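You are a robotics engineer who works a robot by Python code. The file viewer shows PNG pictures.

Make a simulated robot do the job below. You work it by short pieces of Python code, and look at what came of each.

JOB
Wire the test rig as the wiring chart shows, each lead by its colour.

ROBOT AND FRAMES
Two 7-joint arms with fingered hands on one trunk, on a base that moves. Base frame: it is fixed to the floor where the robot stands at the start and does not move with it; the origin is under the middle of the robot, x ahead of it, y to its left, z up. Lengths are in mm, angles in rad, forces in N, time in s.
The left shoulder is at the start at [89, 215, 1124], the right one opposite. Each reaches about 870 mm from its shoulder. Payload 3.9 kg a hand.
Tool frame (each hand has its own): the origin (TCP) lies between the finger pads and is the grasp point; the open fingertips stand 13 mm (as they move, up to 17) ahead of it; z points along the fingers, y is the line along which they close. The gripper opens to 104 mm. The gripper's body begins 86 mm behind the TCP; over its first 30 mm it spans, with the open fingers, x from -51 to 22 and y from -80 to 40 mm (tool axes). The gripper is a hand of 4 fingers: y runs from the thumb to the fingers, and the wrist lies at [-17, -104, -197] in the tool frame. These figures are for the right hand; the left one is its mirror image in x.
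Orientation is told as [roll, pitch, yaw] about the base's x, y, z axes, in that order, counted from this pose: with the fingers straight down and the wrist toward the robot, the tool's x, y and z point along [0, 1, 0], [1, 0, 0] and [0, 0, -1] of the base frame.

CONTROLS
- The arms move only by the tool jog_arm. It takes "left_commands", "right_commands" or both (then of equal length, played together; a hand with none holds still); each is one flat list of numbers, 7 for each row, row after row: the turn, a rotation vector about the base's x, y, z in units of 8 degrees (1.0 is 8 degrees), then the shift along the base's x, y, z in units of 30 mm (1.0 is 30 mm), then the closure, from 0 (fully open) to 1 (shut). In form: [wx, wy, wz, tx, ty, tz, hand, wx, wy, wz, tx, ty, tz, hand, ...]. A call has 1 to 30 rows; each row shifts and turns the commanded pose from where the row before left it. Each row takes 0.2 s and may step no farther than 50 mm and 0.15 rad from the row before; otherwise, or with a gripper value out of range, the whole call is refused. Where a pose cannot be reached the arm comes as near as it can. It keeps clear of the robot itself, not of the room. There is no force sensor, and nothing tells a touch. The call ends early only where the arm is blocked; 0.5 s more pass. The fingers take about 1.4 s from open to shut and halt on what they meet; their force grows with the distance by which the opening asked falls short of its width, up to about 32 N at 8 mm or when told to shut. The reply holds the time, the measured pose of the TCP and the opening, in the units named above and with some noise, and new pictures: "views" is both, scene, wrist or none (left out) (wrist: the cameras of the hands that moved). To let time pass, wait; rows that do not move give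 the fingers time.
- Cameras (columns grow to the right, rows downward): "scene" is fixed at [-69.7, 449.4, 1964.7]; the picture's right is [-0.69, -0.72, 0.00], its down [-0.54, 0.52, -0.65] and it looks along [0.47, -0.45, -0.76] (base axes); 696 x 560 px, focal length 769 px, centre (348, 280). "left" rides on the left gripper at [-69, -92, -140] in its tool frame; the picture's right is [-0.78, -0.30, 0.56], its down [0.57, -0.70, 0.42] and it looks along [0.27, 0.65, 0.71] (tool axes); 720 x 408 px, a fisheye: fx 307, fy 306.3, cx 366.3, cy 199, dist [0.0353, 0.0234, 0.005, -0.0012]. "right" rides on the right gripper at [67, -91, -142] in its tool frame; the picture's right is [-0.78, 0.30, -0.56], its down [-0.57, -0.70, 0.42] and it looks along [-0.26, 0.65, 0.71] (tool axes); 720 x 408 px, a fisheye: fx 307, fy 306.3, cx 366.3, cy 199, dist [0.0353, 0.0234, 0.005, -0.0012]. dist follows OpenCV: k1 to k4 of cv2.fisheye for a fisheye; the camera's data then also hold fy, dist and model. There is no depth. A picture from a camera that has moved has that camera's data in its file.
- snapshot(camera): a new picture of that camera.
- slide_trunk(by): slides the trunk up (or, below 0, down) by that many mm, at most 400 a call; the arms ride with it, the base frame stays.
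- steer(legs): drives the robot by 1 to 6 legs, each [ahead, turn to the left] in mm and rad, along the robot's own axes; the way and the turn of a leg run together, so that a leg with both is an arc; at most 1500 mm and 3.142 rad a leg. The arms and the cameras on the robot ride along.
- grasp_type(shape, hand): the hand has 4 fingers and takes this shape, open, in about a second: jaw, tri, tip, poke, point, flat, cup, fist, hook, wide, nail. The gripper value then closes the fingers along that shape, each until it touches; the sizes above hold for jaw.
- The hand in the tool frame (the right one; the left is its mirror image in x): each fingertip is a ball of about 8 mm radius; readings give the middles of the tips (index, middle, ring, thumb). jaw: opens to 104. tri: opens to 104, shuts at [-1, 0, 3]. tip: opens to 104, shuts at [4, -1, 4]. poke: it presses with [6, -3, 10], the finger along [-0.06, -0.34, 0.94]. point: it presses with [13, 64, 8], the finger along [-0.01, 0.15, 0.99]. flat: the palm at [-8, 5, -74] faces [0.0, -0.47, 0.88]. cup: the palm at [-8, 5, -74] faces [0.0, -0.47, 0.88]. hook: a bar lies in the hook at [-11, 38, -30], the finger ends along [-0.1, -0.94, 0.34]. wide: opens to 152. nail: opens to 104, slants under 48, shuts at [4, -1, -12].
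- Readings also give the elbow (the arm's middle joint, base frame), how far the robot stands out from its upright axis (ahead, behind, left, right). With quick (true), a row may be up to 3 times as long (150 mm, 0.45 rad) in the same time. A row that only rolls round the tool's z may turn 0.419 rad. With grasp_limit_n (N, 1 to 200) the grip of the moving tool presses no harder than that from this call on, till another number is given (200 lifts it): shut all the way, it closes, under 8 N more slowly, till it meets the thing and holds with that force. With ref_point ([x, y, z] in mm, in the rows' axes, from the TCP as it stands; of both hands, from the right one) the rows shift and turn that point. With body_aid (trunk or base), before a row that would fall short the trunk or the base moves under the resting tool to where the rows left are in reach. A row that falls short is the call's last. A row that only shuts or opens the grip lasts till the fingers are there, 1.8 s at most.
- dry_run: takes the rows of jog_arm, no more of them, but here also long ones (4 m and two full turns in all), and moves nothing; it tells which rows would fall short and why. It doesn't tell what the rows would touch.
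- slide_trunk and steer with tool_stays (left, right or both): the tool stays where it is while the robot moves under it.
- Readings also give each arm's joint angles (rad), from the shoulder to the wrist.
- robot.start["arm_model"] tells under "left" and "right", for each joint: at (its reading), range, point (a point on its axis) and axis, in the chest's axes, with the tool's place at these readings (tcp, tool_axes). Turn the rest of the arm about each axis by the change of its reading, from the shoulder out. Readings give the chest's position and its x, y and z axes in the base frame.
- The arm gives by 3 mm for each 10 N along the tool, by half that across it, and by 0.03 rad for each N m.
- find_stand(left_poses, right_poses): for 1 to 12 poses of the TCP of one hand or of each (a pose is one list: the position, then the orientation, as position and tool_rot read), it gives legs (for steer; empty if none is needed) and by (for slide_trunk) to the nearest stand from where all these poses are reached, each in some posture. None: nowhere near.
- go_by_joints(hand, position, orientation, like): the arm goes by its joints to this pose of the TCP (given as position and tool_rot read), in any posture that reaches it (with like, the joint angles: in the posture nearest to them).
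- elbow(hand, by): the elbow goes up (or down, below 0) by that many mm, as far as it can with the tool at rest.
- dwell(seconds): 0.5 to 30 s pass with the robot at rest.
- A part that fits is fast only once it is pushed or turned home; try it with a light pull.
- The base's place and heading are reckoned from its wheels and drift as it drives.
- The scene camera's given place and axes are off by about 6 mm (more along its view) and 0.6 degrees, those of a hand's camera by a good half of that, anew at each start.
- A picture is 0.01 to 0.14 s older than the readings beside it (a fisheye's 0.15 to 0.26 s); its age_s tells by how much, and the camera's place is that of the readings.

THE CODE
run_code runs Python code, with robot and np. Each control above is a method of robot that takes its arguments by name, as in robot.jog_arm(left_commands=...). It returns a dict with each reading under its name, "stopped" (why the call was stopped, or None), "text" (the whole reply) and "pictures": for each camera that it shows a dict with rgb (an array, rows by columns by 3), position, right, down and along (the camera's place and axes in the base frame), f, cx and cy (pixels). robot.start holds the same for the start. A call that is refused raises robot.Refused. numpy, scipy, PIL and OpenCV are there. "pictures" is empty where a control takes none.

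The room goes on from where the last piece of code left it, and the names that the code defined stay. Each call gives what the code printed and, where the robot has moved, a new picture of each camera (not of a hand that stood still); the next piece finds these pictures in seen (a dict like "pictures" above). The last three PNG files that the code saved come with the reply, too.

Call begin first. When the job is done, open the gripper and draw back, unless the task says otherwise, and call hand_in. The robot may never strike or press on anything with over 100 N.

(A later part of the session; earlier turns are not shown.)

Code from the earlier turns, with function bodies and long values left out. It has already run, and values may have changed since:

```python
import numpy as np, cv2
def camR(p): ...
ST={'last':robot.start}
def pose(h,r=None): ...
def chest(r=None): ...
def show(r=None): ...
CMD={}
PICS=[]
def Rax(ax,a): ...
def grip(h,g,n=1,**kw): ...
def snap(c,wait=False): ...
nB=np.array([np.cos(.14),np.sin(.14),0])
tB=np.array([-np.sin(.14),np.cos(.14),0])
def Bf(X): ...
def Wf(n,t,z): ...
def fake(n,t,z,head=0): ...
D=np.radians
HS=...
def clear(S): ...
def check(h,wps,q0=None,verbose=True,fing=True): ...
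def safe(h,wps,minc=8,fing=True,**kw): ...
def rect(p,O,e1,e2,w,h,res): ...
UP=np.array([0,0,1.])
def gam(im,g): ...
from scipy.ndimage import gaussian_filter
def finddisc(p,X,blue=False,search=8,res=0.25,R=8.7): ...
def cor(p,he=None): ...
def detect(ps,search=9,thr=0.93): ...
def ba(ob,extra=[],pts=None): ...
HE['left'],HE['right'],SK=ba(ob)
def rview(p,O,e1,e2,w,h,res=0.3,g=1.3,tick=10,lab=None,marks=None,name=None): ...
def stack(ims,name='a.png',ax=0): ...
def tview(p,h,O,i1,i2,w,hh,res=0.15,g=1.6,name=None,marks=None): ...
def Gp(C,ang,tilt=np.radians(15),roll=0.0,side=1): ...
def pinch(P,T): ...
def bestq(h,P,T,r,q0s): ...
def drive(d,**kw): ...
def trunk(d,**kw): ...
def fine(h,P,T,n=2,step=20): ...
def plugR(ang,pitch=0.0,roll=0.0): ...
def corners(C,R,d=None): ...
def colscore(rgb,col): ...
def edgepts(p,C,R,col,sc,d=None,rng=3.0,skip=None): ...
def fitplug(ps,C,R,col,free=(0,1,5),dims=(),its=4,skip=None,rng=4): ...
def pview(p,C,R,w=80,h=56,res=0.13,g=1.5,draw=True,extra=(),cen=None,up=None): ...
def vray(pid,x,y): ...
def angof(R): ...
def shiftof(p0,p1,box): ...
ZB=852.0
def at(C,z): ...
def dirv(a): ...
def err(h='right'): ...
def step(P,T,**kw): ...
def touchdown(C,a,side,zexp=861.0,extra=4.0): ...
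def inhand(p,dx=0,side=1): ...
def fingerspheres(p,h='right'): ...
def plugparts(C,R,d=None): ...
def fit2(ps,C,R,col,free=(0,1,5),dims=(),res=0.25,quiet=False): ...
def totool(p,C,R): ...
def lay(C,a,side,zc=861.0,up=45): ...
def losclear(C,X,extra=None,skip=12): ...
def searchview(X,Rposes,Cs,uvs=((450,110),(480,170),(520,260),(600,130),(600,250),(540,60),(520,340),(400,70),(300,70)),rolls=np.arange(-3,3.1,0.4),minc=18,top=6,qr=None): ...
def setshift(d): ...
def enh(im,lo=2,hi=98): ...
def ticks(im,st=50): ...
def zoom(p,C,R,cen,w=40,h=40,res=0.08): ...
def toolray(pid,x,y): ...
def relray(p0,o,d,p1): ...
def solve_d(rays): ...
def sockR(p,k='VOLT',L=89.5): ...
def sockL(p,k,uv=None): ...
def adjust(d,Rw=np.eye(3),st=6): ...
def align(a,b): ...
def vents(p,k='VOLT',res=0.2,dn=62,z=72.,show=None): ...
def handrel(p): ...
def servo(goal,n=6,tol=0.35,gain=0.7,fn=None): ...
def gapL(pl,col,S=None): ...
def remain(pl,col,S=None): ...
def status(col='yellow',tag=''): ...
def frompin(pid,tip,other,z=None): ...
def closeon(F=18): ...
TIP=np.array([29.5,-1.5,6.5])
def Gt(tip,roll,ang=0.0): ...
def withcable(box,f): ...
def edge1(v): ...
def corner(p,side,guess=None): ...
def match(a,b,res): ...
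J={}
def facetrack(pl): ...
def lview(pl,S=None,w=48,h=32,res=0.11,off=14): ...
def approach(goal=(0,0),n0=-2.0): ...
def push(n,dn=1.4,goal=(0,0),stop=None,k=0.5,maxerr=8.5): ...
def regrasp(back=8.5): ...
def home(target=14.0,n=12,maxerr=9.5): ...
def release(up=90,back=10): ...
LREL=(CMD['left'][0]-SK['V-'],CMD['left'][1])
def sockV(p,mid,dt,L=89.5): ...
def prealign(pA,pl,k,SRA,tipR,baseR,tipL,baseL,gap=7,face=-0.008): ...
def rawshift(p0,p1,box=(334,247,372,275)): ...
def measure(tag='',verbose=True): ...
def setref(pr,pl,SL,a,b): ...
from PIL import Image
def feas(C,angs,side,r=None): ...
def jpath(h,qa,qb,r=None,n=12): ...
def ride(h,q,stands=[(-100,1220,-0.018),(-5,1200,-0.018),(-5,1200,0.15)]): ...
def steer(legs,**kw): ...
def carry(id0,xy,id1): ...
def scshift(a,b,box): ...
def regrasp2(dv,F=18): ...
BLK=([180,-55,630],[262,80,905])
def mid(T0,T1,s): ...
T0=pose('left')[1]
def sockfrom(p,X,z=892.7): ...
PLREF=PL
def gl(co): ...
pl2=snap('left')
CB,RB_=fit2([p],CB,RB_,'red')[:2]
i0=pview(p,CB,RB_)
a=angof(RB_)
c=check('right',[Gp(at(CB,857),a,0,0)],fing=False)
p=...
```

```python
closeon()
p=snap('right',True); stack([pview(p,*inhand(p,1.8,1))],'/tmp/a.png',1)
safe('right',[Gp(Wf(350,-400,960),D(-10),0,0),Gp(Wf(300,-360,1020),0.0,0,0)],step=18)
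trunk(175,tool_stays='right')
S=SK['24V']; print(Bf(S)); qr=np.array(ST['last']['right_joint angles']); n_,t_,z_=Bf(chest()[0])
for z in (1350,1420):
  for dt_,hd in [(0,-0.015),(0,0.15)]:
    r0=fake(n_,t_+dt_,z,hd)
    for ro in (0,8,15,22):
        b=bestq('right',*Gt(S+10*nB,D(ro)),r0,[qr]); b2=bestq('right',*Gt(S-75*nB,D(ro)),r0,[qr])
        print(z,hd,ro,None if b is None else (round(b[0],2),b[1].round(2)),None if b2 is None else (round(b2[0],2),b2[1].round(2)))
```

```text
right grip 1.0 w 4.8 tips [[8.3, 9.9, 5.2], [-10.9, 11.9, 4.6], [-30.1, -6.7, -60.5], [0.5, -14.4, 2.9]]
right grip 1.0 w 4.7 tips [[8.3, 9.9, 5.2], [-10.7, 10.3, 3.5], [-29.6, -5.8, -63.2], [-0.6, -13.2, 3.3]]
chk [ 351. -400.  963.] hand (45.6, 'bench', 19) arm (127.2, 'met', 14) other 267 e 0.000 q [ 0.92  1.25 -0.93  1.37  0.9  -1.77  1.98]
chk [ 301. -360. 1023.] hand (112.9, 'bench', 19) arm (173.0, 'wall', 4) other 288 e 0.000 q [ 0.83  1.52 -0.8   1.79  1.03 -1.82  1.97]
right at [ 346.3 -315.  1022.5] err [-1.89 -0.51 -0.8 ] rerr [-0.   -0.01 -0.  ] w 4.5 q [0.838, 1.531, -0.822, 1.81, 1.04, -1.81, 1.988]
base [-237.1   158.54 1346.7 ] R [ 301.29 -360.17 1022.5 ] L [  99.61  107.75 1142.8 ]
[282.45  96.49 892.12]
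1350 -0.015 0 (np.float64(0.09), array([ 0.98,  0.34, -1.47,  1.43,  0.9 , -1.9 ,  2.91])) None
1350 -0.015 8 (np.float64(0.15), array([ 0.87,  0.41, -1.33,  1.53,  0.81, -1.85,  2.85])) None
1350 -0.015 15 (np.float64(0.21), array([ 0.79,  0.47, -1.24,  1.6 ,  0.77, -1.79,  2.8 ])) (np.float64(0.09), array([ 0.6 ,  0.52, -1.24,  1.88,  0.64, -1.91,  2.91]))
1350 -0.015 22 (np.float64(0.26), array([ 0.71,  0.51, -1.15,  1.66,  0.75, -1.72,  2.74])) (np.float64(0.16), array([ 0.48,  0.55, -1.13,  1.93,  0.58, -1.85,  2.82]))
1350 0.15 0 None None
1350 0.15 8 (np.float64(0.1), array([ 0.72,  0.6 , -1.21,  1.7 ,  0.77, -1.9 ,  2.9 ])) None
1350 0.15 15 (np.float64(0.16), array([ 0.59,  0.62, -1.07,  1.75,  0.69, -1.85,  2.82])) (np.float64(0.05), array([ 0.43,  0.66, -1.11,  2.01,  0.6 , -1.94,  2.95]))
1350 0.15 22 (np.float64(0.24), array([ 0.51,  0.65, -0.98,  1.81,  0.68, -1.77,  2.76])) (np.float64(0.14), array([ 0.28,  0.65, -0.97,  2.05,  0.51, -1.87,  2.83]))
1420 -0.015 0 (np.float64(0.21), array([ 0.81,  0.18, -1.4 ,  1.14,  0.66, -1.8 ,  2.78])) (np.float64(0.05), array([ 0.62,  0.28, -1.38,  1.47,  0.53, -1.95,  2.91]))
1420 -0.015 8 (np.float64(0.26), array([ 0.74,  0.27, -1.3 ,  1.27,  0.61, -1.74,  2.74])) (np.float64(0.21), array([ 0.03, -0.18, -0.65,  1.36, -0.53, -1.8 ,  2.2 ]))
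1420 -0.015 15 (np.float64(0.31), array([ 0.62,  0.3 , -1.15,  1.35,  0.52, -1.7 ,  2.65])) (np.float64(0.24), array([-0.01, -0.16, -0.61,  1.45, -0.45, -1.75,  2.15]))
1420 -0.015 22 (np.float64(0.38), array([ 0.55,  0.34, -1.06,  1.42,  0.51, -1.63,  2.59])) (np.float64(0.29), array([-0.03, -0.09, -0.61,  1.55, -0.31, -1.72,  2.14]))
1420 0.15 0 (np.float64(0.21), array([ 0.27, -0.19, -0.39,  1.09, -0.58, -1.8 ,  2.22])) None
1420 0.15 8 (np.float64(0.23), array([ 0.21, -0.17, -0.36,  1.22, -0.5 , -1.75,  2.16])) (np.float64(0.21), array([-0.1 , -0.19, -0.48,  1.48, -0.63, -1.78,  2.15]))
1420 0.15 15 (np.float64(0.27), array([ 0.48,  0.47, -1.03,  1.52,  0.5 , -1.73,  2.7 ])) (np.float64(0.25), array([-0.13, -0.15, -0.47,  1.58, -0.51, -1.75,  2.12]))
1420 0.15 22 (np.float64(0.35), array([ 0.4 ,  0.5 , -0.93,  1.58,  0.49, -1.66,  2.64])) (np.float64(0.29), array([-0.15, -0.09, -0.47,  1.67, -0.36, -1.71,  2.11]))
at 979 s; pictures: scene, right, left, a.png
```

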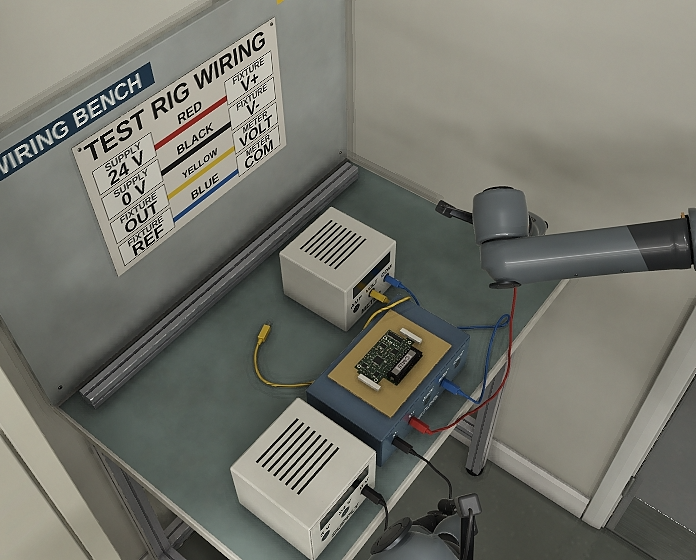

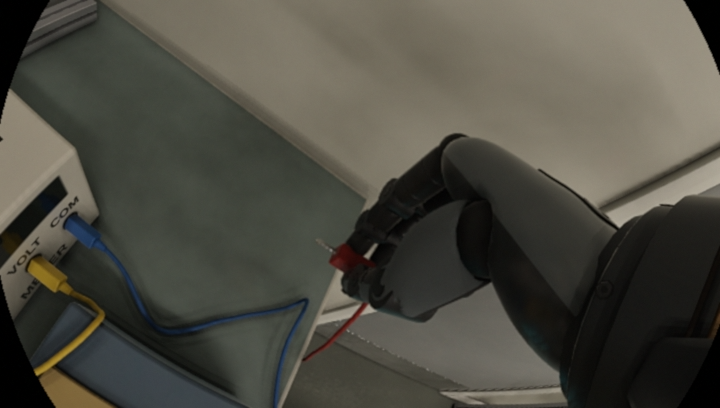

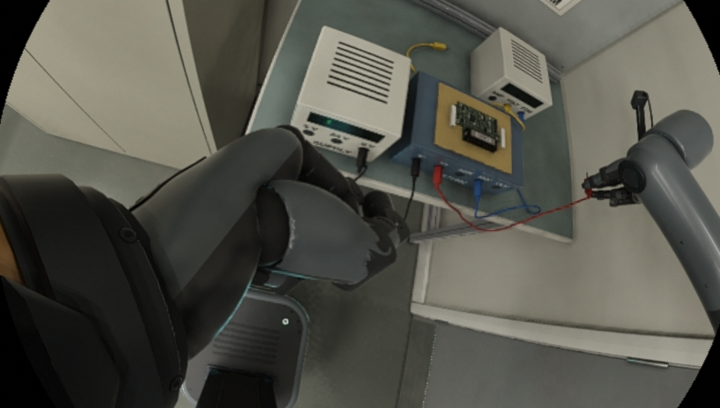

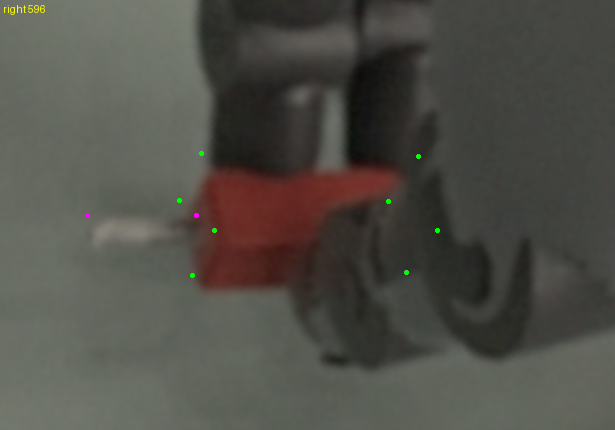

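```python
RO=D(14)
trunk(70,tool_stays='both')
safe('left',[(Wf(110,300,1050),pose('left')[1])])
wr=[Gp(Wf(210,-220,1060),0.0,0,D(14)),Gp(Wf(190,-20,1040),0.0,0,D(20)),Gt(S-70*nB+60*UP,D(20)),Gt(S-55*nB,RO),Gt(S+8*nB,RO)]
check('right',wr,fing=False)
PL24=(S+LREL[0],LREL[1]); print(Bf(PL24[0]))
RED=([110,-100,630],[262,110,905])
wl=[(Wf(120,290,930),LREL[1]),(Wf(140,230,815),LREL[1]),PL24]
withcable(RED,lambda: check('left',wl))
```

```text
base [-236.8  159.2 1416.1] R [ 301.76 -360.43 1022.4 ] L [ 100.05  108.   1142.9 ]
chk [ 110.  300. 1050.] hand (191.2, 'sup', 18) arm (218.6, 'cab', 9) other 320 e 0.001 q [ 1.26  1.6  -2.04  2.23 -2.36  0.11 -0.96]
left at [  67.   312.3 1051.5] err [-0.06 -0.11  1.5 ] rerr [-0. -0. -0.] w 0.0 q [1.285, 1.609, -2.059, 2.229, -2.307, 0.099, -1.004]
chk [ 211. -221. 1063.] hand (116.5, 'fix', 16) arm (164.3, 'wall', 4) other 445 e 0.000 q [ 0.48  1.48 -0.93  2.16  0.98 -1.52  2.45]
chk [ 191.  -21. 1043.] hand (126.2, 'sup', 18) arm (166.8, 'wall', 4) other 268 e 0.000 q [ 0.61  1.02 -1.07  2.23  0.89 -1.79  2.81]
chk [184.  94. 957.] hand (77.8, 'sup', 17) arm (190.0, 'sup', 14) other 138 e 0.000 q [ 0.67  0.61 -1.3   1.91  0.73 -1.76  2.95]
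chk [199.  94. 898.] hand (49.4, 'bench', 18) arm (127.3, 'sup', 14) other 94 e 0.000 q [ 0.7   0.47 -1.4   1.63  0.69 -1.7   2.93]
chk [262.  94. 898.] hand (-4.0, 'sup', 6) arm (101.2, 'sup', 14) other 100 e 0.000 q [ 0.79  0.38 -1.37  1.4   0.75 -1.63  2.8 ]
[167.77 161.88 786.06]
chk [120. 290. 930.] hand (124.2, 'bench', 18) arm (263.8, 'cab', 14) other 472 e 0.000 q [ 0.64  1.23 -1.68  1.7  -2.41 -0.3  -0.84]
chk [140. 230. 815.] hand (62.5, 'bench', 17) arm (205.8, 'bench', 14) other 451 e 0.000 q [ 0.56  0.78 -1.65  1.17 -2.47 -0.37 -0.8 ]
chk [168. 162. 786.] hand (33.3, 'bench', 6) arm (136.3, 'bench', 14) other 433 e 0.000 q [ 0.59  0.51 -1.65  0.91 -2.5  -0.35 -0.72]
at 983 s; pictures: scene, left
```

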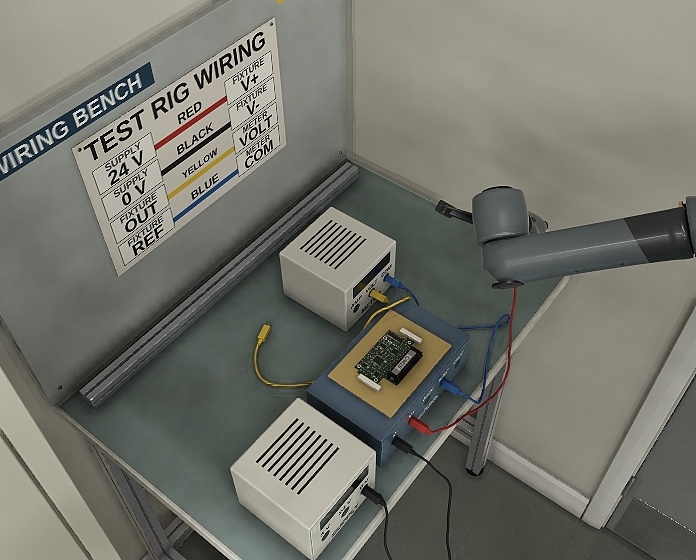

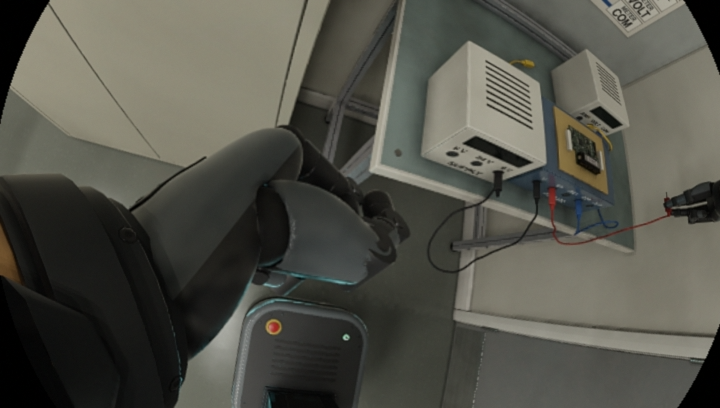

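```python
print([(i,np.round(h_,0).tolist() if not isinstance(h_,tuple) else h_) for i,h_ in enumerate(HS)][:14])
safe('right',wr[:3],step=22)
pS=snap('right',True)
safe('right',[wr[3]],step=15)
withcable(RED,lambda: safe('left',wl))
pA=snap('right',True); pl=snap('left')
print(Bf(sockV(pA,'24V',0.6)) , Bf(sockL(pl,'24V')))
Cn,Rn=inhand(pA,1.8,1); tip0=pose('right')[0]+pose('right')[1]@TIP
stack([zoom(pA,Cn,Rn,tip0-8*nB),zoom(pl,Cn,Rn,tip0-8*nB,w=48,h=40)],'/tmp/b.png',1)
```

```text
[(0, (-17, -104, -197, 72)), (1, (-17, -68, -148, 50)), (2, (-13, -35, -115, 38)), (3, (-30, 5, -88, 24)), (4, (2, 5, -90, 24)), (5, (-36, 25, -72, 14)), (6, (12, 33, -80, 13)), (7, (67, -91, -145, 26)), (8, (45, -85, -148, 22)), (9, (0, -28, -78, 19)), (10, (-35, 15, -27, 10)), (11, (-11, 38, -36, 11)), (12, (-30, -6, -52, 9)), (13, (-11, 28, -10, 9.5))]
chk [ 211. -221. 1063.] hand (103.9, 'fix', 22) arm (164.3, 'wall', 4) other 445 e 0.000 q [ 0.48  1.48 -0.93  2.16  0.98 -1.52  2.45]
chk [ 191.  -21. 1043.] hand (112.3, 'sup', 19) arm (166.8, 'wall', 4) other 268 e 0.000 q [ 0.61  1.02 -1.07  2.23  0.89 -1.79  2.81]
chk [184.  94. 957.] hand (77.8, 'sup', 17) arm (190.0, 'sup', 14) other 138 e 0.000 q [ 0.67  0.61 -1.3   1.91  0.73 -1.76  2.95]
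right at [166.5 119.9 957.3] err [-2.57  1.34 -0.05] rerr [ 0. -0.  0.] w 4.3 q [0.656, 0.606, -1.293, 1.915, 0.723, -1.763, 2.944]
chk [199.  94. 898.] hand (42.2, 'bench', 19) arm (127.4, 'sup', 14) other 94 e 0.000 q [ 0.69  0.47 -1.39  1.64  0.68 -1.7   2.92]
right at [181.4 121.  899. ] err [-2.45 -0.21  1.39] rerr [-0.  0. -0.] w 4.3 q [0.688, 0.464, -1.393, 1.637, 0.679, -1.71, 2.923]
chk [120. 290. 930.] hand (124.2, 'bench', 18) arm (263.8, 'cab', 14) other 100 e 0.000 q [ 0.63  1.23 -1.65  1.7  -2.43 -0.29 -0.83]
chk [140. 230. 815.] hand (62.5, 'bench', 17) arm (205.8, 'bench', 14) other 145 e 0.000 q [ 0.55  0.77 -1.63  1.18 -2.49 -0.36 -0.79]
chk [168. 162. 786.] hand (33.3, 'bench', 6) arm (136.3, 'bench', 14) other 104 e 0.000 q [ 0.58  0.51 -1.64  0.92 -2.52 -0.34 -0.71]
left at [144.1 184.6 789.2] err [0.57 0.89 3.14] rerr [-0.  0.  0.] w 0.0 q [0.595, 0.511, -1.663, 0.913, -2.48, -0.354, -0.726]
[nan nan nan] [284.12  97.75 891.92]
at 994 s; pictures: scene, right, left, b.png
```

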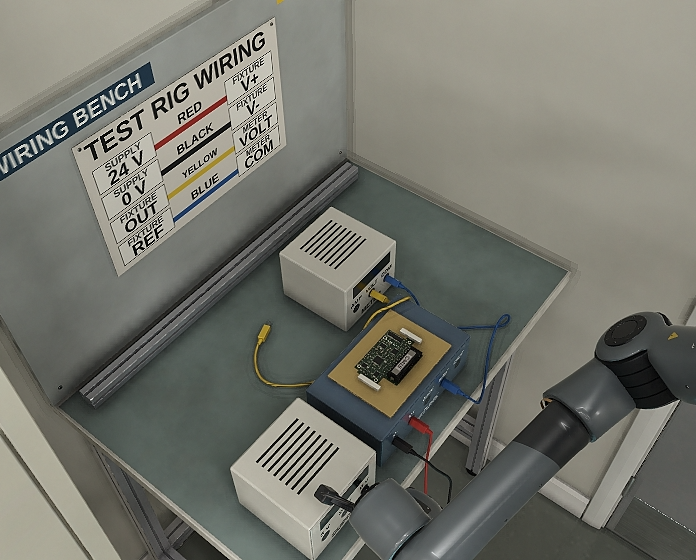

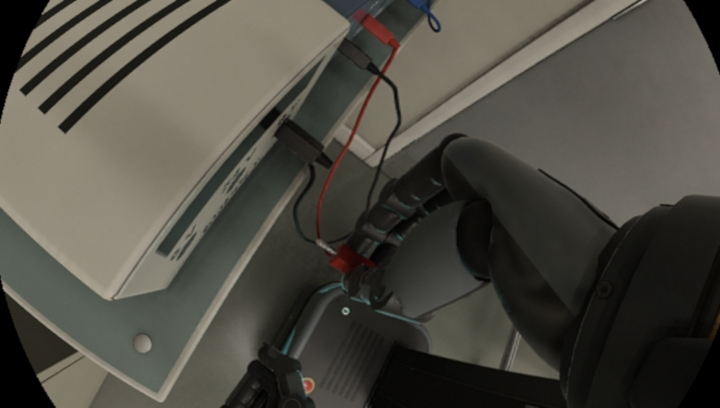

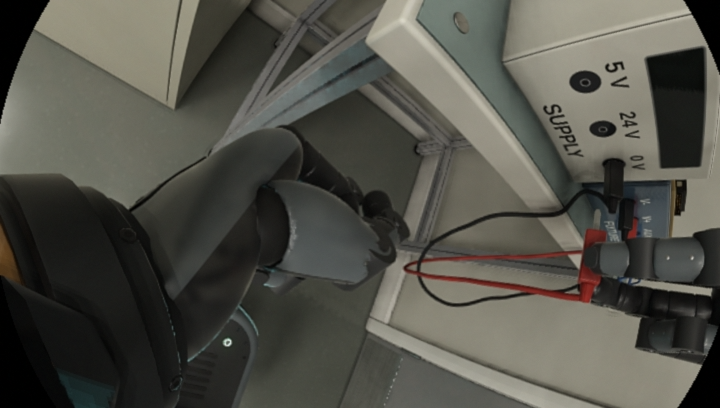

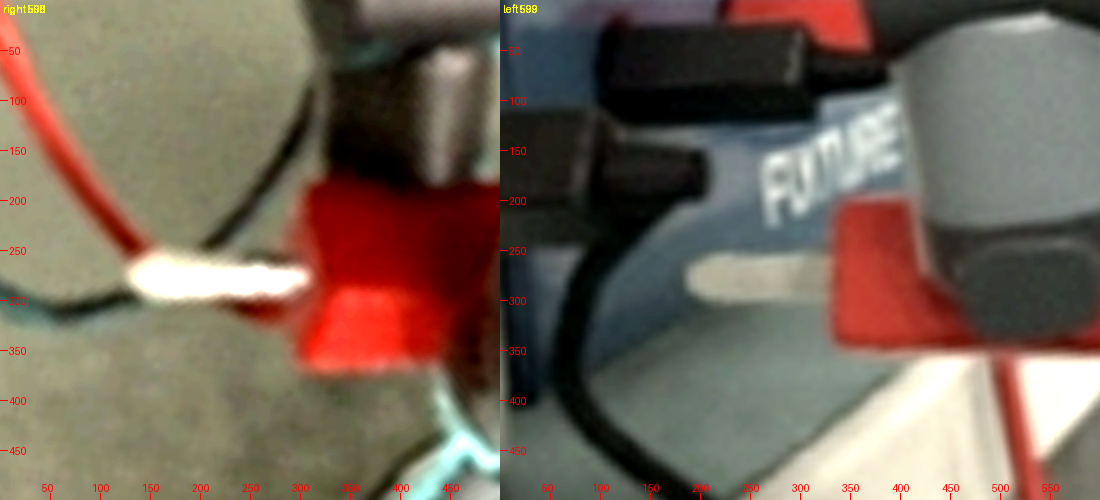

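```python
def ventL(p,O,res=0.15):
    # left end of the first slot, on the plane of the top
    rgb=rect(cor(p),O-tB*8,-tB,-nB,36,11,res); im=rgb.astype(np.float32).mean(2); H,W=im.shape
    prof=gaussian_filter(im[:,W//2+20:].mean(1),1.5); hi=np.percentile(prof,85); w=np.maximum((hi+prof.min())/2-prof,0); y=(w*np.arange(H)).sum()/w.sum()
    row=im[int(round(y))-4:int(round(y))+5].mean(0); g=np.abs(np.gradient(gaussian_filter(row,2.5)))[8:W//2+30]; w=np.maximum(g-0.4*g.max(),0); x=(w*np.arange(8,W//2+30)).sum()/w.sum()
    return O-tB*8-tB*(x-(W-1)/2)*res-nB*(y-(H-1)/2)*res
O=S+47*nB+44*tB+72*UP
vA=ventL(pA,O); vA=ventL(pA,vA); vS=ventL(pS,vA); print(Bf(O),Bf(vA),Bf(vS),Bf(vA-S))
stack([rview(cor(pA),vA,-tB,-nB,60,40,res=0.1,tick=5,marks=[vA]),rview(cor(pA),S,-tB,-nB,60,24,res=0.1,tick=5),rview(cor(pS),S,-tB,-nB,60,24,res=0.1,tick=5)],'/tmp/a.png')
```

```text
[329.45 140.49 964.12] [333.76 141.19 964.12] [331.5  140.56 964.12] [51.31 44.7  72.  ]
at 994 s; pictures: a.png
```

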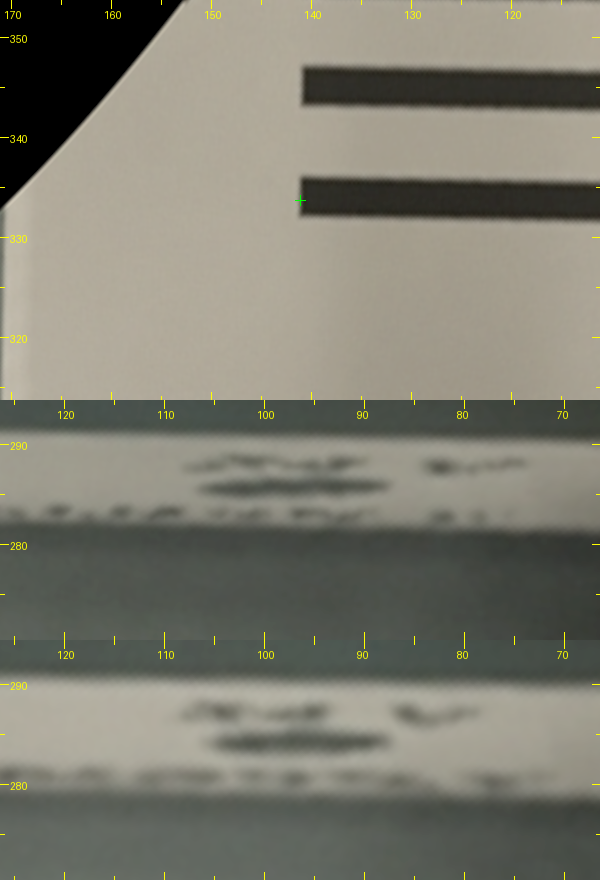

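```python
offv=Wf(-47.4,-44.2,-72)
J.clear(); J['sockR']=(lambda vA,offv: (lambda p: ventL(p,ventL(p,vA))+offv))(vA,offv)
SRA=J['sockR'](pA); tipR=(128,273)
prealign(pA,pl,'24V',SRA,tipR,(310,277),(186,278),(333,276))
pr=snap('right',True); pl=snap('left'); SL=sockL(pl,'24V'); print(Bf(SL),Bf(J['sockR'](pr))); show()
stack([lview(pl,SL,res=0.08,h=40)],'/tmp/a.png')
```

```text
tip [-57.13   2.01  -0.09] [0.71, 0.71] dir [ 1.   -0.03 -0.03] in tool [30.94 -2.23  7.56]
[284.19  97.79 892.  ] [286.21  96.96 892.12]
left [143.4, 184.7, 789.4] [-1.24, 0.773, 0.352] w 0.0 fist q [0.593, 0.518, -1.66, 0.923, -2.477, -0.349, -0.731] elb [-57.7, 477.4, 1201.6]
right [231.7, 126.7, 897.1] [0.026, 0.242, -1.402] w 4.3 tri q [0.759, 0.421, -1.382, 1.48, 0.7, -1.635, 2.829] elb [64.7, -126.6, 1227.0]
t 996.1 base [-254.1, 121.2, 0.125] chest [-256.8, 124.9, 1417.6]
at 996 s; pictures: scene, right, a.png
```

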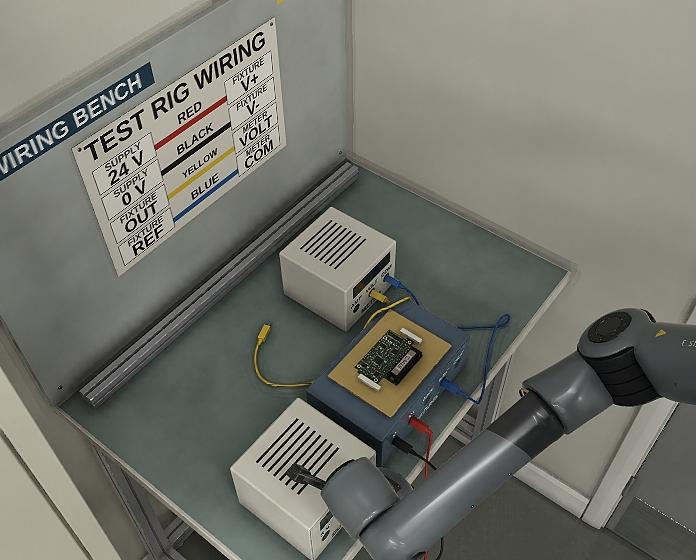

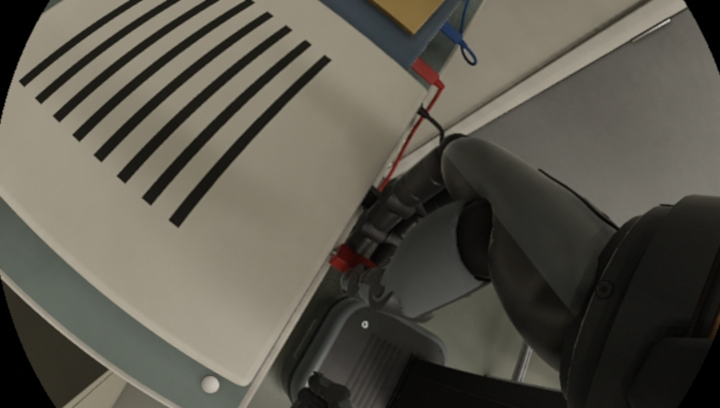

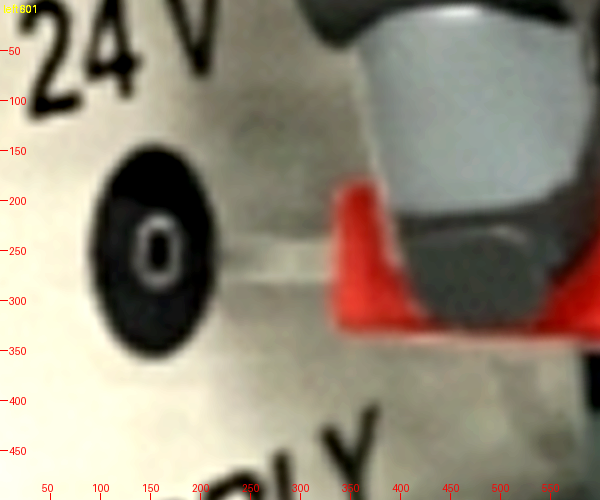

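```python
print(vents(pr,'24V'),Bf(sockV(pr,'24V',0.6)))
J['F']=Wf(-28,11,6); J['Fw']=(14,15)
setref(pr,pl,SL,relray(pA,*toolray(pA['id'],*tipR)[:2],pr),vray(pl['id'],212,259))
approach()
pl2=snap('left'); i1=lview(pl2,facetrack(pl2),res=0.08,h=40)
push(4,maxerr=3.5)
if J['plugn']>1.8: push(7,stop=6.5,maxerr=5.0)
pl2=snap('left'); stack([i1,lview(pl2,facetrack(pl2),res=0.08,h=40)],'/tmp/a.png',1)
```

```text
[[355.15  95.64  90.23]
 [344.15  95.81  90.28]
 [333.15  96.04  90.2 ]] [285.98  96.85 892.92]
tip from socket [-5.63  0.03 -0.65] res [-0.15  0.21 -0.07 -0.34]
a0 hand [-5.7  0.1 -0.7] zR -0.6 plug n -5.8 (1.00) err [-2.1  1.4  0.2]
a1 hand [-4.2  0.1  0.1] zR 1.2 plug n -4.3 (0.99) err [-2.3  1.1  0.8]
a2 hand [-1.8 -0.1 -0.4] zR 0.0 plug n -2.0 (0.99) err [-2.6  1.4  1.6]
p0 hand [-0.8  0.4 -0.6] zR 0.2 plug n -1.1 (0.99) err [-0.7  0.8  0.8]
p1 hand [ 0.8  0.1 -0.2] zR 1.0 plug n 0.9 (0.99) err [-1.6 -0.   1.4]
p2 hand [ 1.8 -0.7 -0.4] zR -0.7 plug n 1.6 (0.99) err [-2.9  1.1  1.1]
p3 hand [ 2.9  0.3 -0.4] zR 0.5 plug n 2.9 (0.98) err [-3.2  1.5  0.2]
p0 hand [ 4.1  0.1 -0.4] zR -0.2 plug n 3.7 (0.98) err [-2.6  1.1  0.1]
p1 hand [ 4.8 -0.2 -0.2] zR 0.2 plug n 4.3 (0.98) err [-3.2  1.2  0.2]
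p2 hand [ 5.8 -0.3 -0.1] zR 0.3 plug n 5.1 (0.98) err [-4.   1.5 -0.9]
p3 hand [ 7.8 -0.1  0.3] zR 0.7 plug n 7.1 (0.97) err [-3.9  1.1  1. ]
at 1007 s; pictures: scene, right, a.png
```

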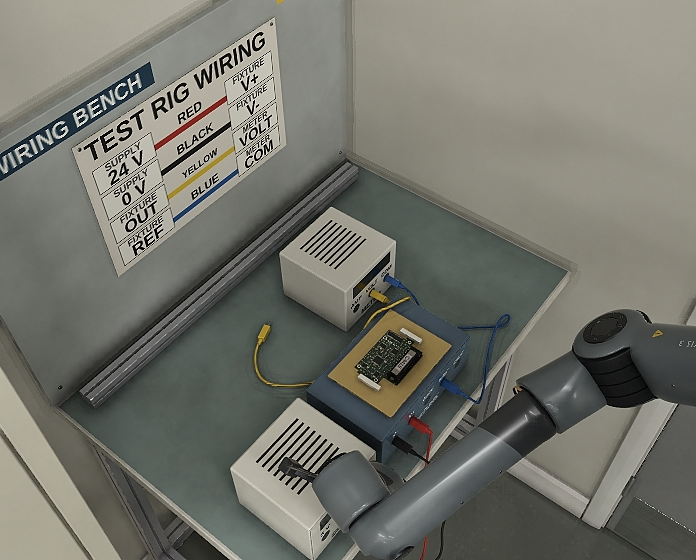

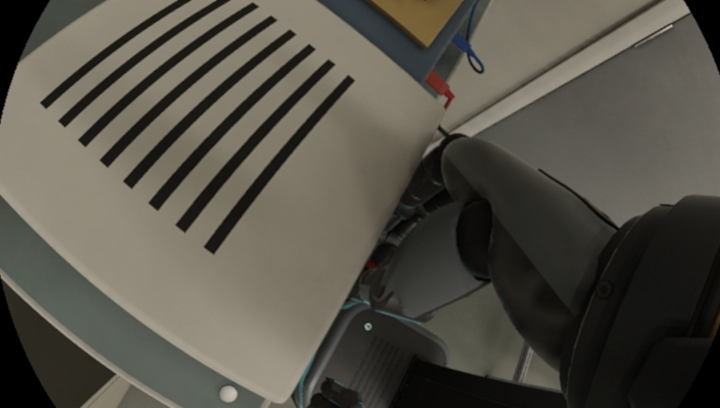

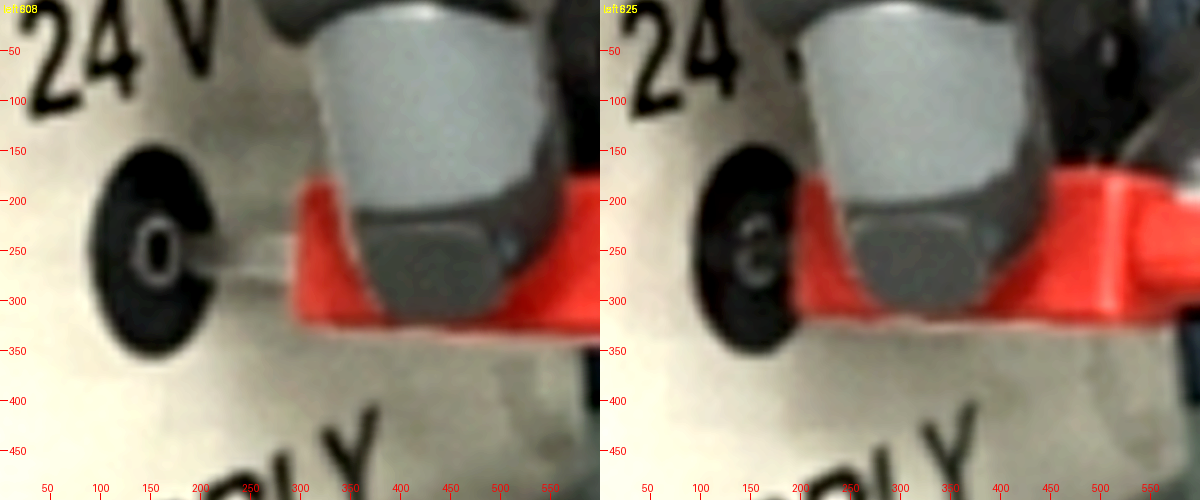

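```python
regrasp(back=6.8)
pl2=snap('left'); i1=lview(pl2,facetrack(pl2),res=0.08,h=40)
ok=home(maxerr=7.5); print(ok)
pl2=snap('left'); stack([i1,lview(pl2,facetrack(pl2),res=0.08,h=40)],'/tmp/a.png',1)
```

```text
eased hand [ 7.6 -0.   0.3] zR 0.7 plug n 7.1 (0.96) err [-3.1  1.1  0.9]
right grip 1.0 w 5.5 tips [[8.6, 9.4, 4.4], [-11.4, 10.0, 3.6], [-30.4, -5.0, -64.2], [1.4, -14.1, 3.1]]
right grip 0.81 w 18.9 tips [[8.5, 17.7, 4.3], [-11.5, 17.4, 3.2], [-30.1, -7.2, -54.4], [-0.2, -19.3, 3.4]]
open [ 2.5  1.7 -2. ]
open [ 0.1  1.1 -2. ]
right grip 1.0 w 2.3 tips [[7.7, 10.8, 5.4], [-10.7, 9.8, 3.2], [-30.2, -7.5, -57.6], [0.8, -12.8, 2.7]]
right grip 1.0 w 1.7 tips [[7.7, 10.8, 5.4], [-10.7, 6.7, 3.4], [-29.8, -5.0, -62.5], [-0.3, -11.0, 2.5]]
regripped; plug is ahead of the hand reading by 7.6 [ 0.   1.4 -1.9]
h0 hand [ 0.2  1.5 -2.3] zR -2.3 plug n -0.0 (0.99) err [-2.8  0.8 -0.1]
h1 hand [ 0.5  1.3 -1.7] zR -1.8 plug n 0.3 (1.00) err [-5.1 -0.1  1. ]
h2 hand [ 0.8  1.6 -2.1] zR -2.2 plug n 0.2 (0.99) err [-6.5 -0.5  0.8]
h3 hand [ 0.9  1.4 -2. ] zR -2.0 plug n 0.2 (0.99) err [-7.8  0.2  0.8]
h4 hand [ 1.1  1.8 -1.9] zR -2.1 plug n 0.3 (0.99) err [-9.   0.2 -0.7]
h5 hand [ 1.4  1.5 -2.1] zR -2.4 plug n 0.5 (0.99) err [-10.1   0.8  -1. ]
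push limit at 8.1
False
at 1022 s; pictures: scene, right, a.png
```

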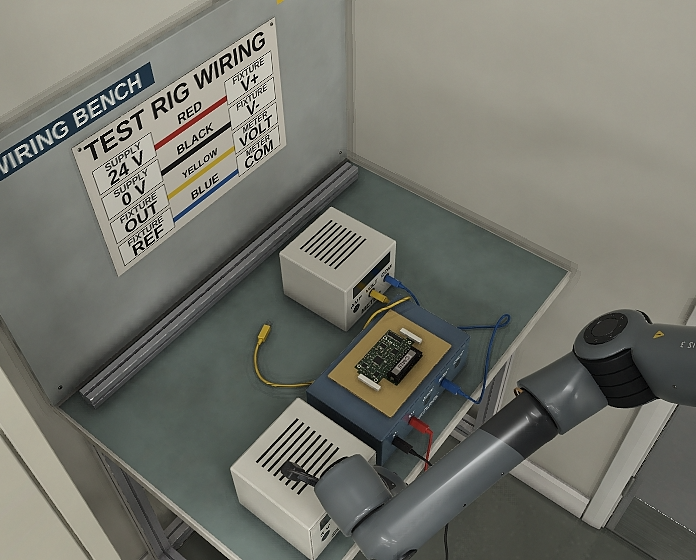

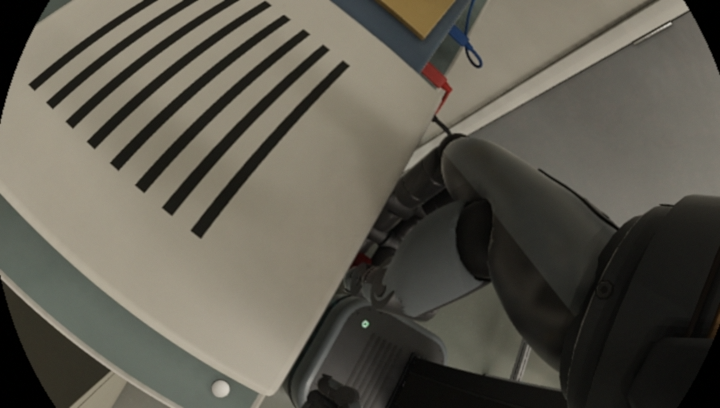

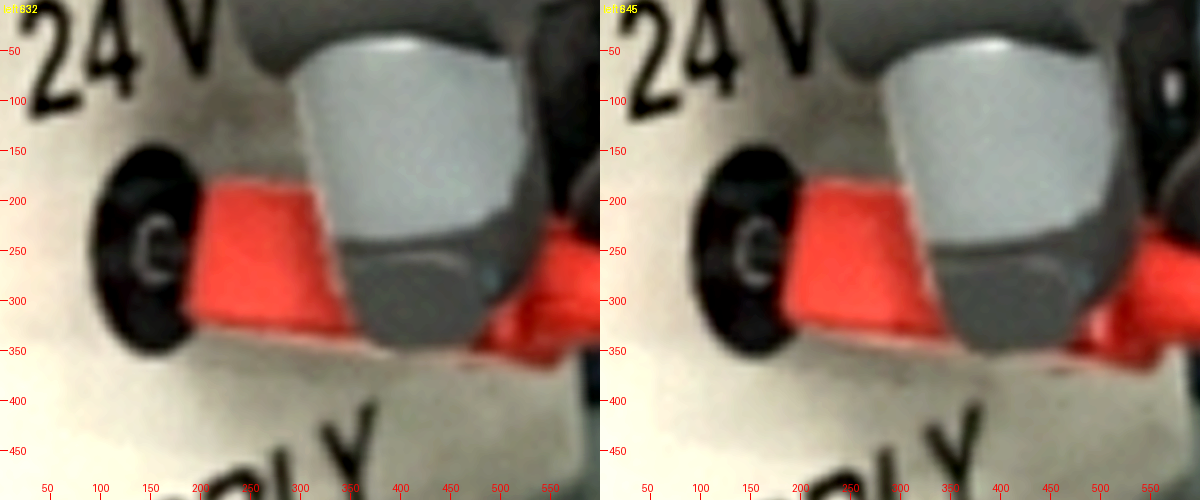

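```python
def rotabout(X,Rw,d=np.zeros(3),st=3):
    Pc,Tc=CMD['right']; return step(X+Rw@(Pc-X)+d,Rw@Tc,st=st)
def reref(depth):
    pr=snap('right',True); pl=snap('left'); c=cor(pr); d=Bf(c['position']+camR(c)@J['tipc']-J['sockR'](pr)); S1=facetrack(pl)
    J.update(pl=pl,SL=S1,d0=d.copy()); J['last']=(pr,pl,S1); J['gain']=depth-d[0]; J['goal']=d[1:].copy(); print('ref; gain %.1f'%J['gain'],d.round(1),Bf(err())); return pl,S1
f=J['e0']-Bf(err())[0]; adjust(Wf(-f+0.5,0,0),st=3); measure('relaxed'); depth=J['plugn']+J['gain']
grip('right',1.0,grasp_limit_n=3); grip('right',0.81,grasp_limit_n=200)
Pc,Tc=CMD['right']; rotabout(Pc+Tc@np.array([0,-2,7.0]),Rax(-tB,D(7.0)),2.5*nB)
plo=snap('left'); i0=lview(plo,facetrack(plo),res=0.08,h=40)
grip('right',1.0,n=2,grasp_limit_n=5); grip('right',1.0,n=2,grasp_limit_n=18)
plo=snap('left'); i1=lview(plo,facetrack(plo),res=0.08,h=40)
stack([i0,i1],'/tmp/a.png',1); print(depth,Bf(err()))
```

```text
relaxed hand [ 0.9  1.4 -1.3] zR -1.0 plug n 0.3 (0.99) err [-4.7  0.8  0.9]
right grip 1.0 w 0.9 tips [[7.7, 10.8, 5.4], [-10.7, 6.7, 3.4], [-29.5, -5.1, -64.0], [-0.9, -12.0, 2.8]]
right grip 0.81 w 19.6 tips [[7.8, 18.2, 3.3], [-10.7, 17.4, 2.3], [-29.7, -7.7, -53.8], [0.0, -19.0, 3.1]]
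right grip 1.0 w 6.2 tips [[7.3, 12.1, 4.3], [-12.0, 10.7, 3.7], [-30.1, -6.8, -59.4], [0.3, -13.2, 2.6]]
right grip 1.0 w 6.2 tips [[7.7, 10.8, 3.8], [-11.3, 11.0, 4.2], [-29.8, -4.6, -64.0], [0.0, -12.0, 2.7]]
7.904898695325888 [-1.09  0.82  0.59]
at 1028 s; pictures: scene, right, a.png
```

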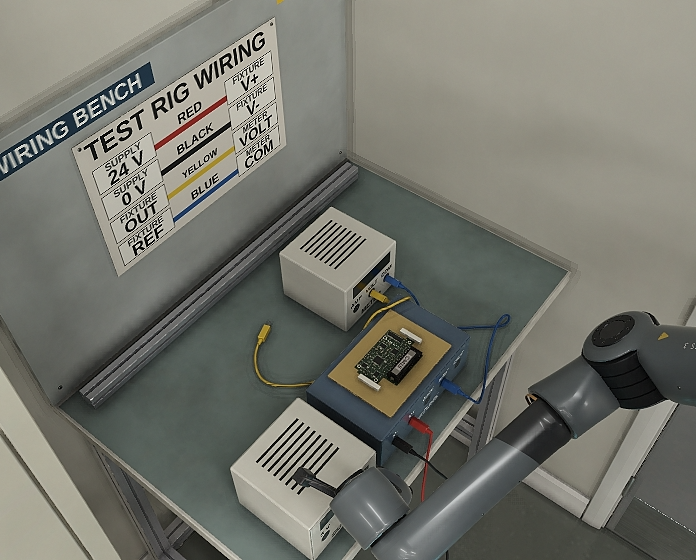

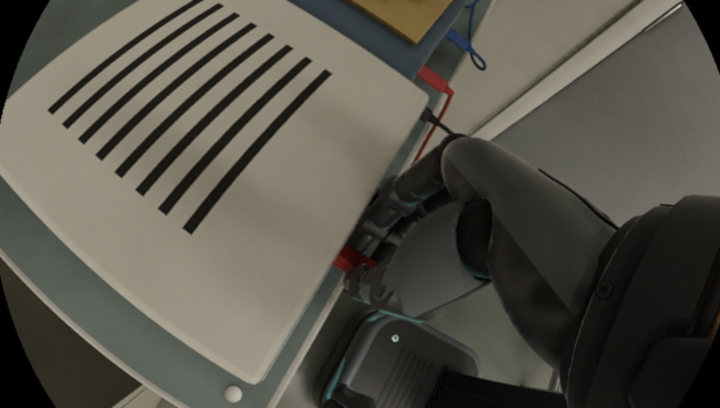

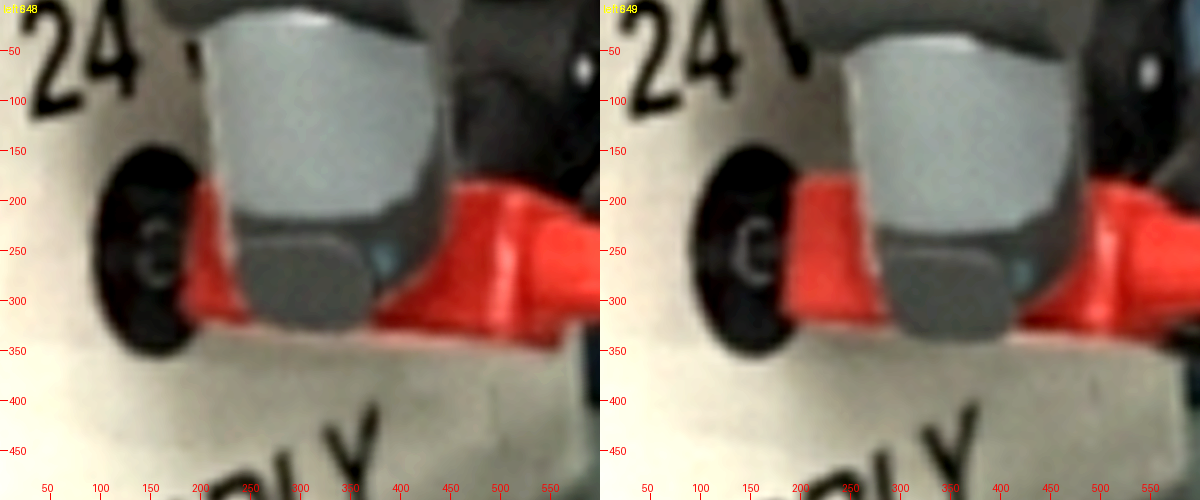

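```python
pr=snap('right',True); M=J['sockR'](pr)
rotabout(M-Wf(*Bf(err())),Rax(-tB,D(-2.2)))
pl2,S1=reref(7.9); J['e0']=-1.5; i0=lview(pl2,S1,res=0.08,h=40)
ok=home(maxerr=7.5); print(ok)
pl2=snap('left'); stack([i0,lview(pl2,facetrack(pl2),res=0.08,h=40)],'/tmp/a.png',1)
```

```text
ref; gain 2.5 [5.4 1.2 2.2] [-1.55  0.45 -0.36]
h0 hand [6.  1.  2.1] zR 1.5 plug n 5.6 (0.99) err [-2.6  0.4 -0.4]
h1 hand [6.2 0.8 2.1] zR 1.5 plug n 5.6 (0.99) err [-3.3  0.8  1.1]
h2 hand [6.7 1.3 2.2] zR 2.4 plug n 6.1 (0.99) err [-4.2  0.5  1. ]
h3 hand [7.1 1.6 2.9] zR 4.0 plug n 6.9 (0.99) err [-5.8 -0.2  1.4]
h4 hand [7.9 1.4 2.1] zR 3.1 plug n 7.6 (0.99) err [-6.7 -0.   1. ]
h5 hand [8.3 1.3 2.1] zR 3.2 plug n 7.9 (0.99) err [-7.7 -0.1  0.9]
h6 hand [9.4 1.5 2.1] zR 2.4 plug n 8.8 (0.97) err [-8.7 -0.4 -0.3]
h7 hand [12.8  2.   2.8] zR 2.8 plug n 12.8 (0.67 BAD) err [-4.8 -0.4 -0.4]
h8 hand [13.   2.   2.9] zR 2.9 plug n 13.0 (0.66 BAD) err [-6.1 -0.2 -0.1]
h9 hand [13.1  2.   3.5] zR 3.5 plug n 13.1 (0.62 BAD) err [-7.9  1.3  1. ]
bottomed at 15.6, push 6.4
True
at 1039 s; pictures: scene, right, a.png
```

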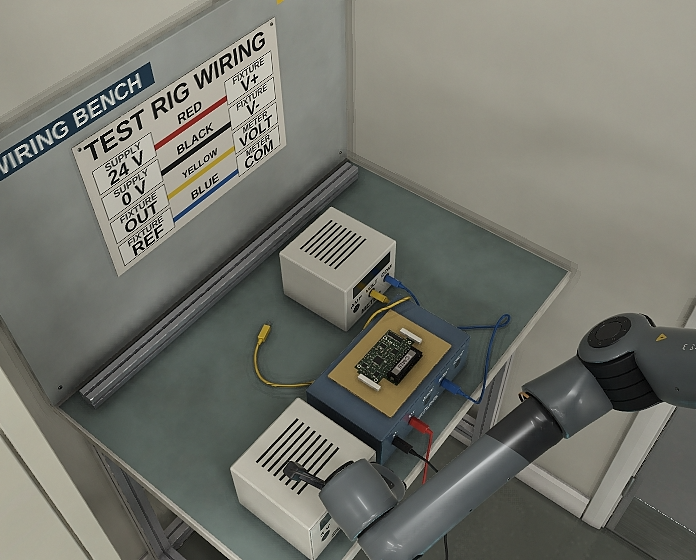

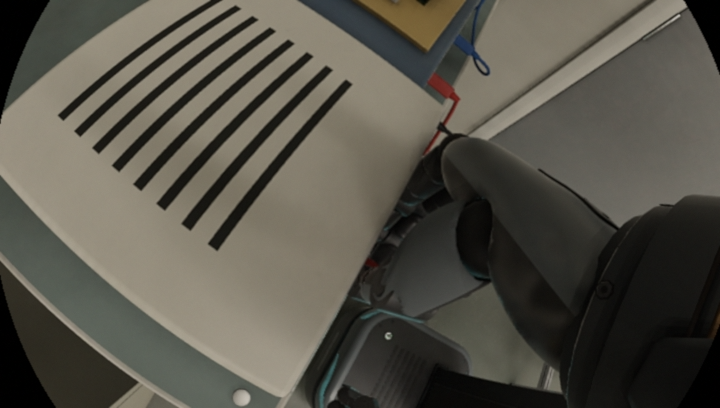

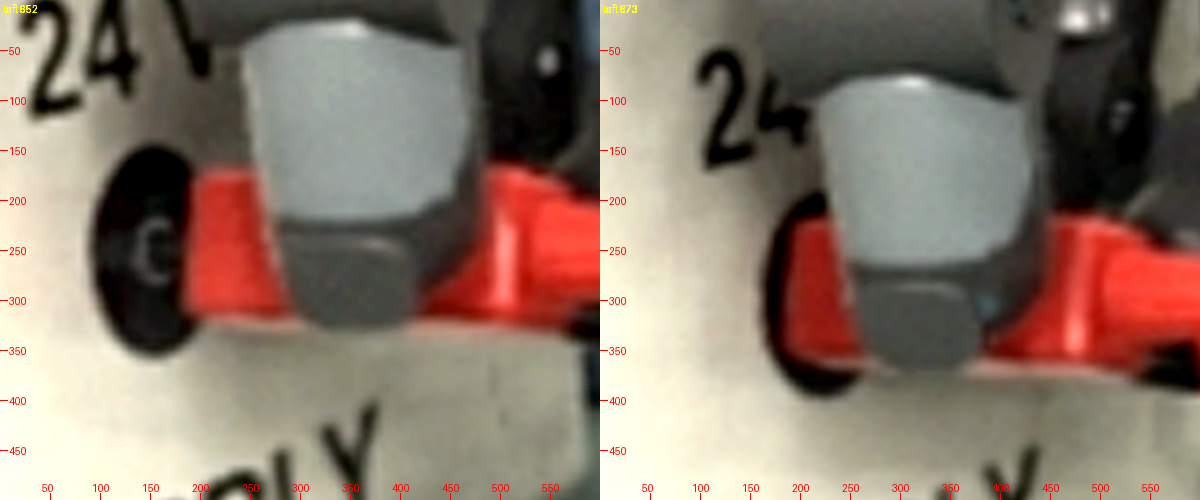

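```python
release(up=70,back=15)
pl2=snap('left'); Image.fromarray(pl2['rgb'][40:340,440:720]).resize((840,900),Image.LANCZOS).save('/tmp/l.png')
ps=snap('scene')
for nm,box in [('meter',(295,215,372,275)),('supply',(240,440,300,500))]:
    try: print(nm,scshift(PICS[166]['rgb'],ps['rgb'],box))
    except Exception as e: print(nm,'x')
```

```text
relaxed hand [12.4  1.8  1.8] zR 1.8 plug n 12.4 (0.73 BAD) err [-2.2  0.7  1.1]
pull hand [11.9  1.8  1.8] zR 1.8 plug n 11.9 (0.71 BAD) err [-0.7  0.7  1.1]
right grip 1.0 w 4.1 tips [[7.7, 10.8, 3.8], [-10.6, 10.2, 3.9], [-29.8, -4.6, -64.0], [0.0, -12.5, 3.1]]
right grip 0.79 w 23.1 tips [[8.3, 17.9, 4.0], [-10.9, 18.1, 2.6], [-29.9, -6.8, -55.2], [-0.1, -19.7, 4.3]]
meter (array([-0.53, -0.2 ], dtype=float32), 0.983)
supply (array([-0.09, -0.06], dtype=float32), 0.879)
at 1047 s; pictures: scene, right, l.png
```

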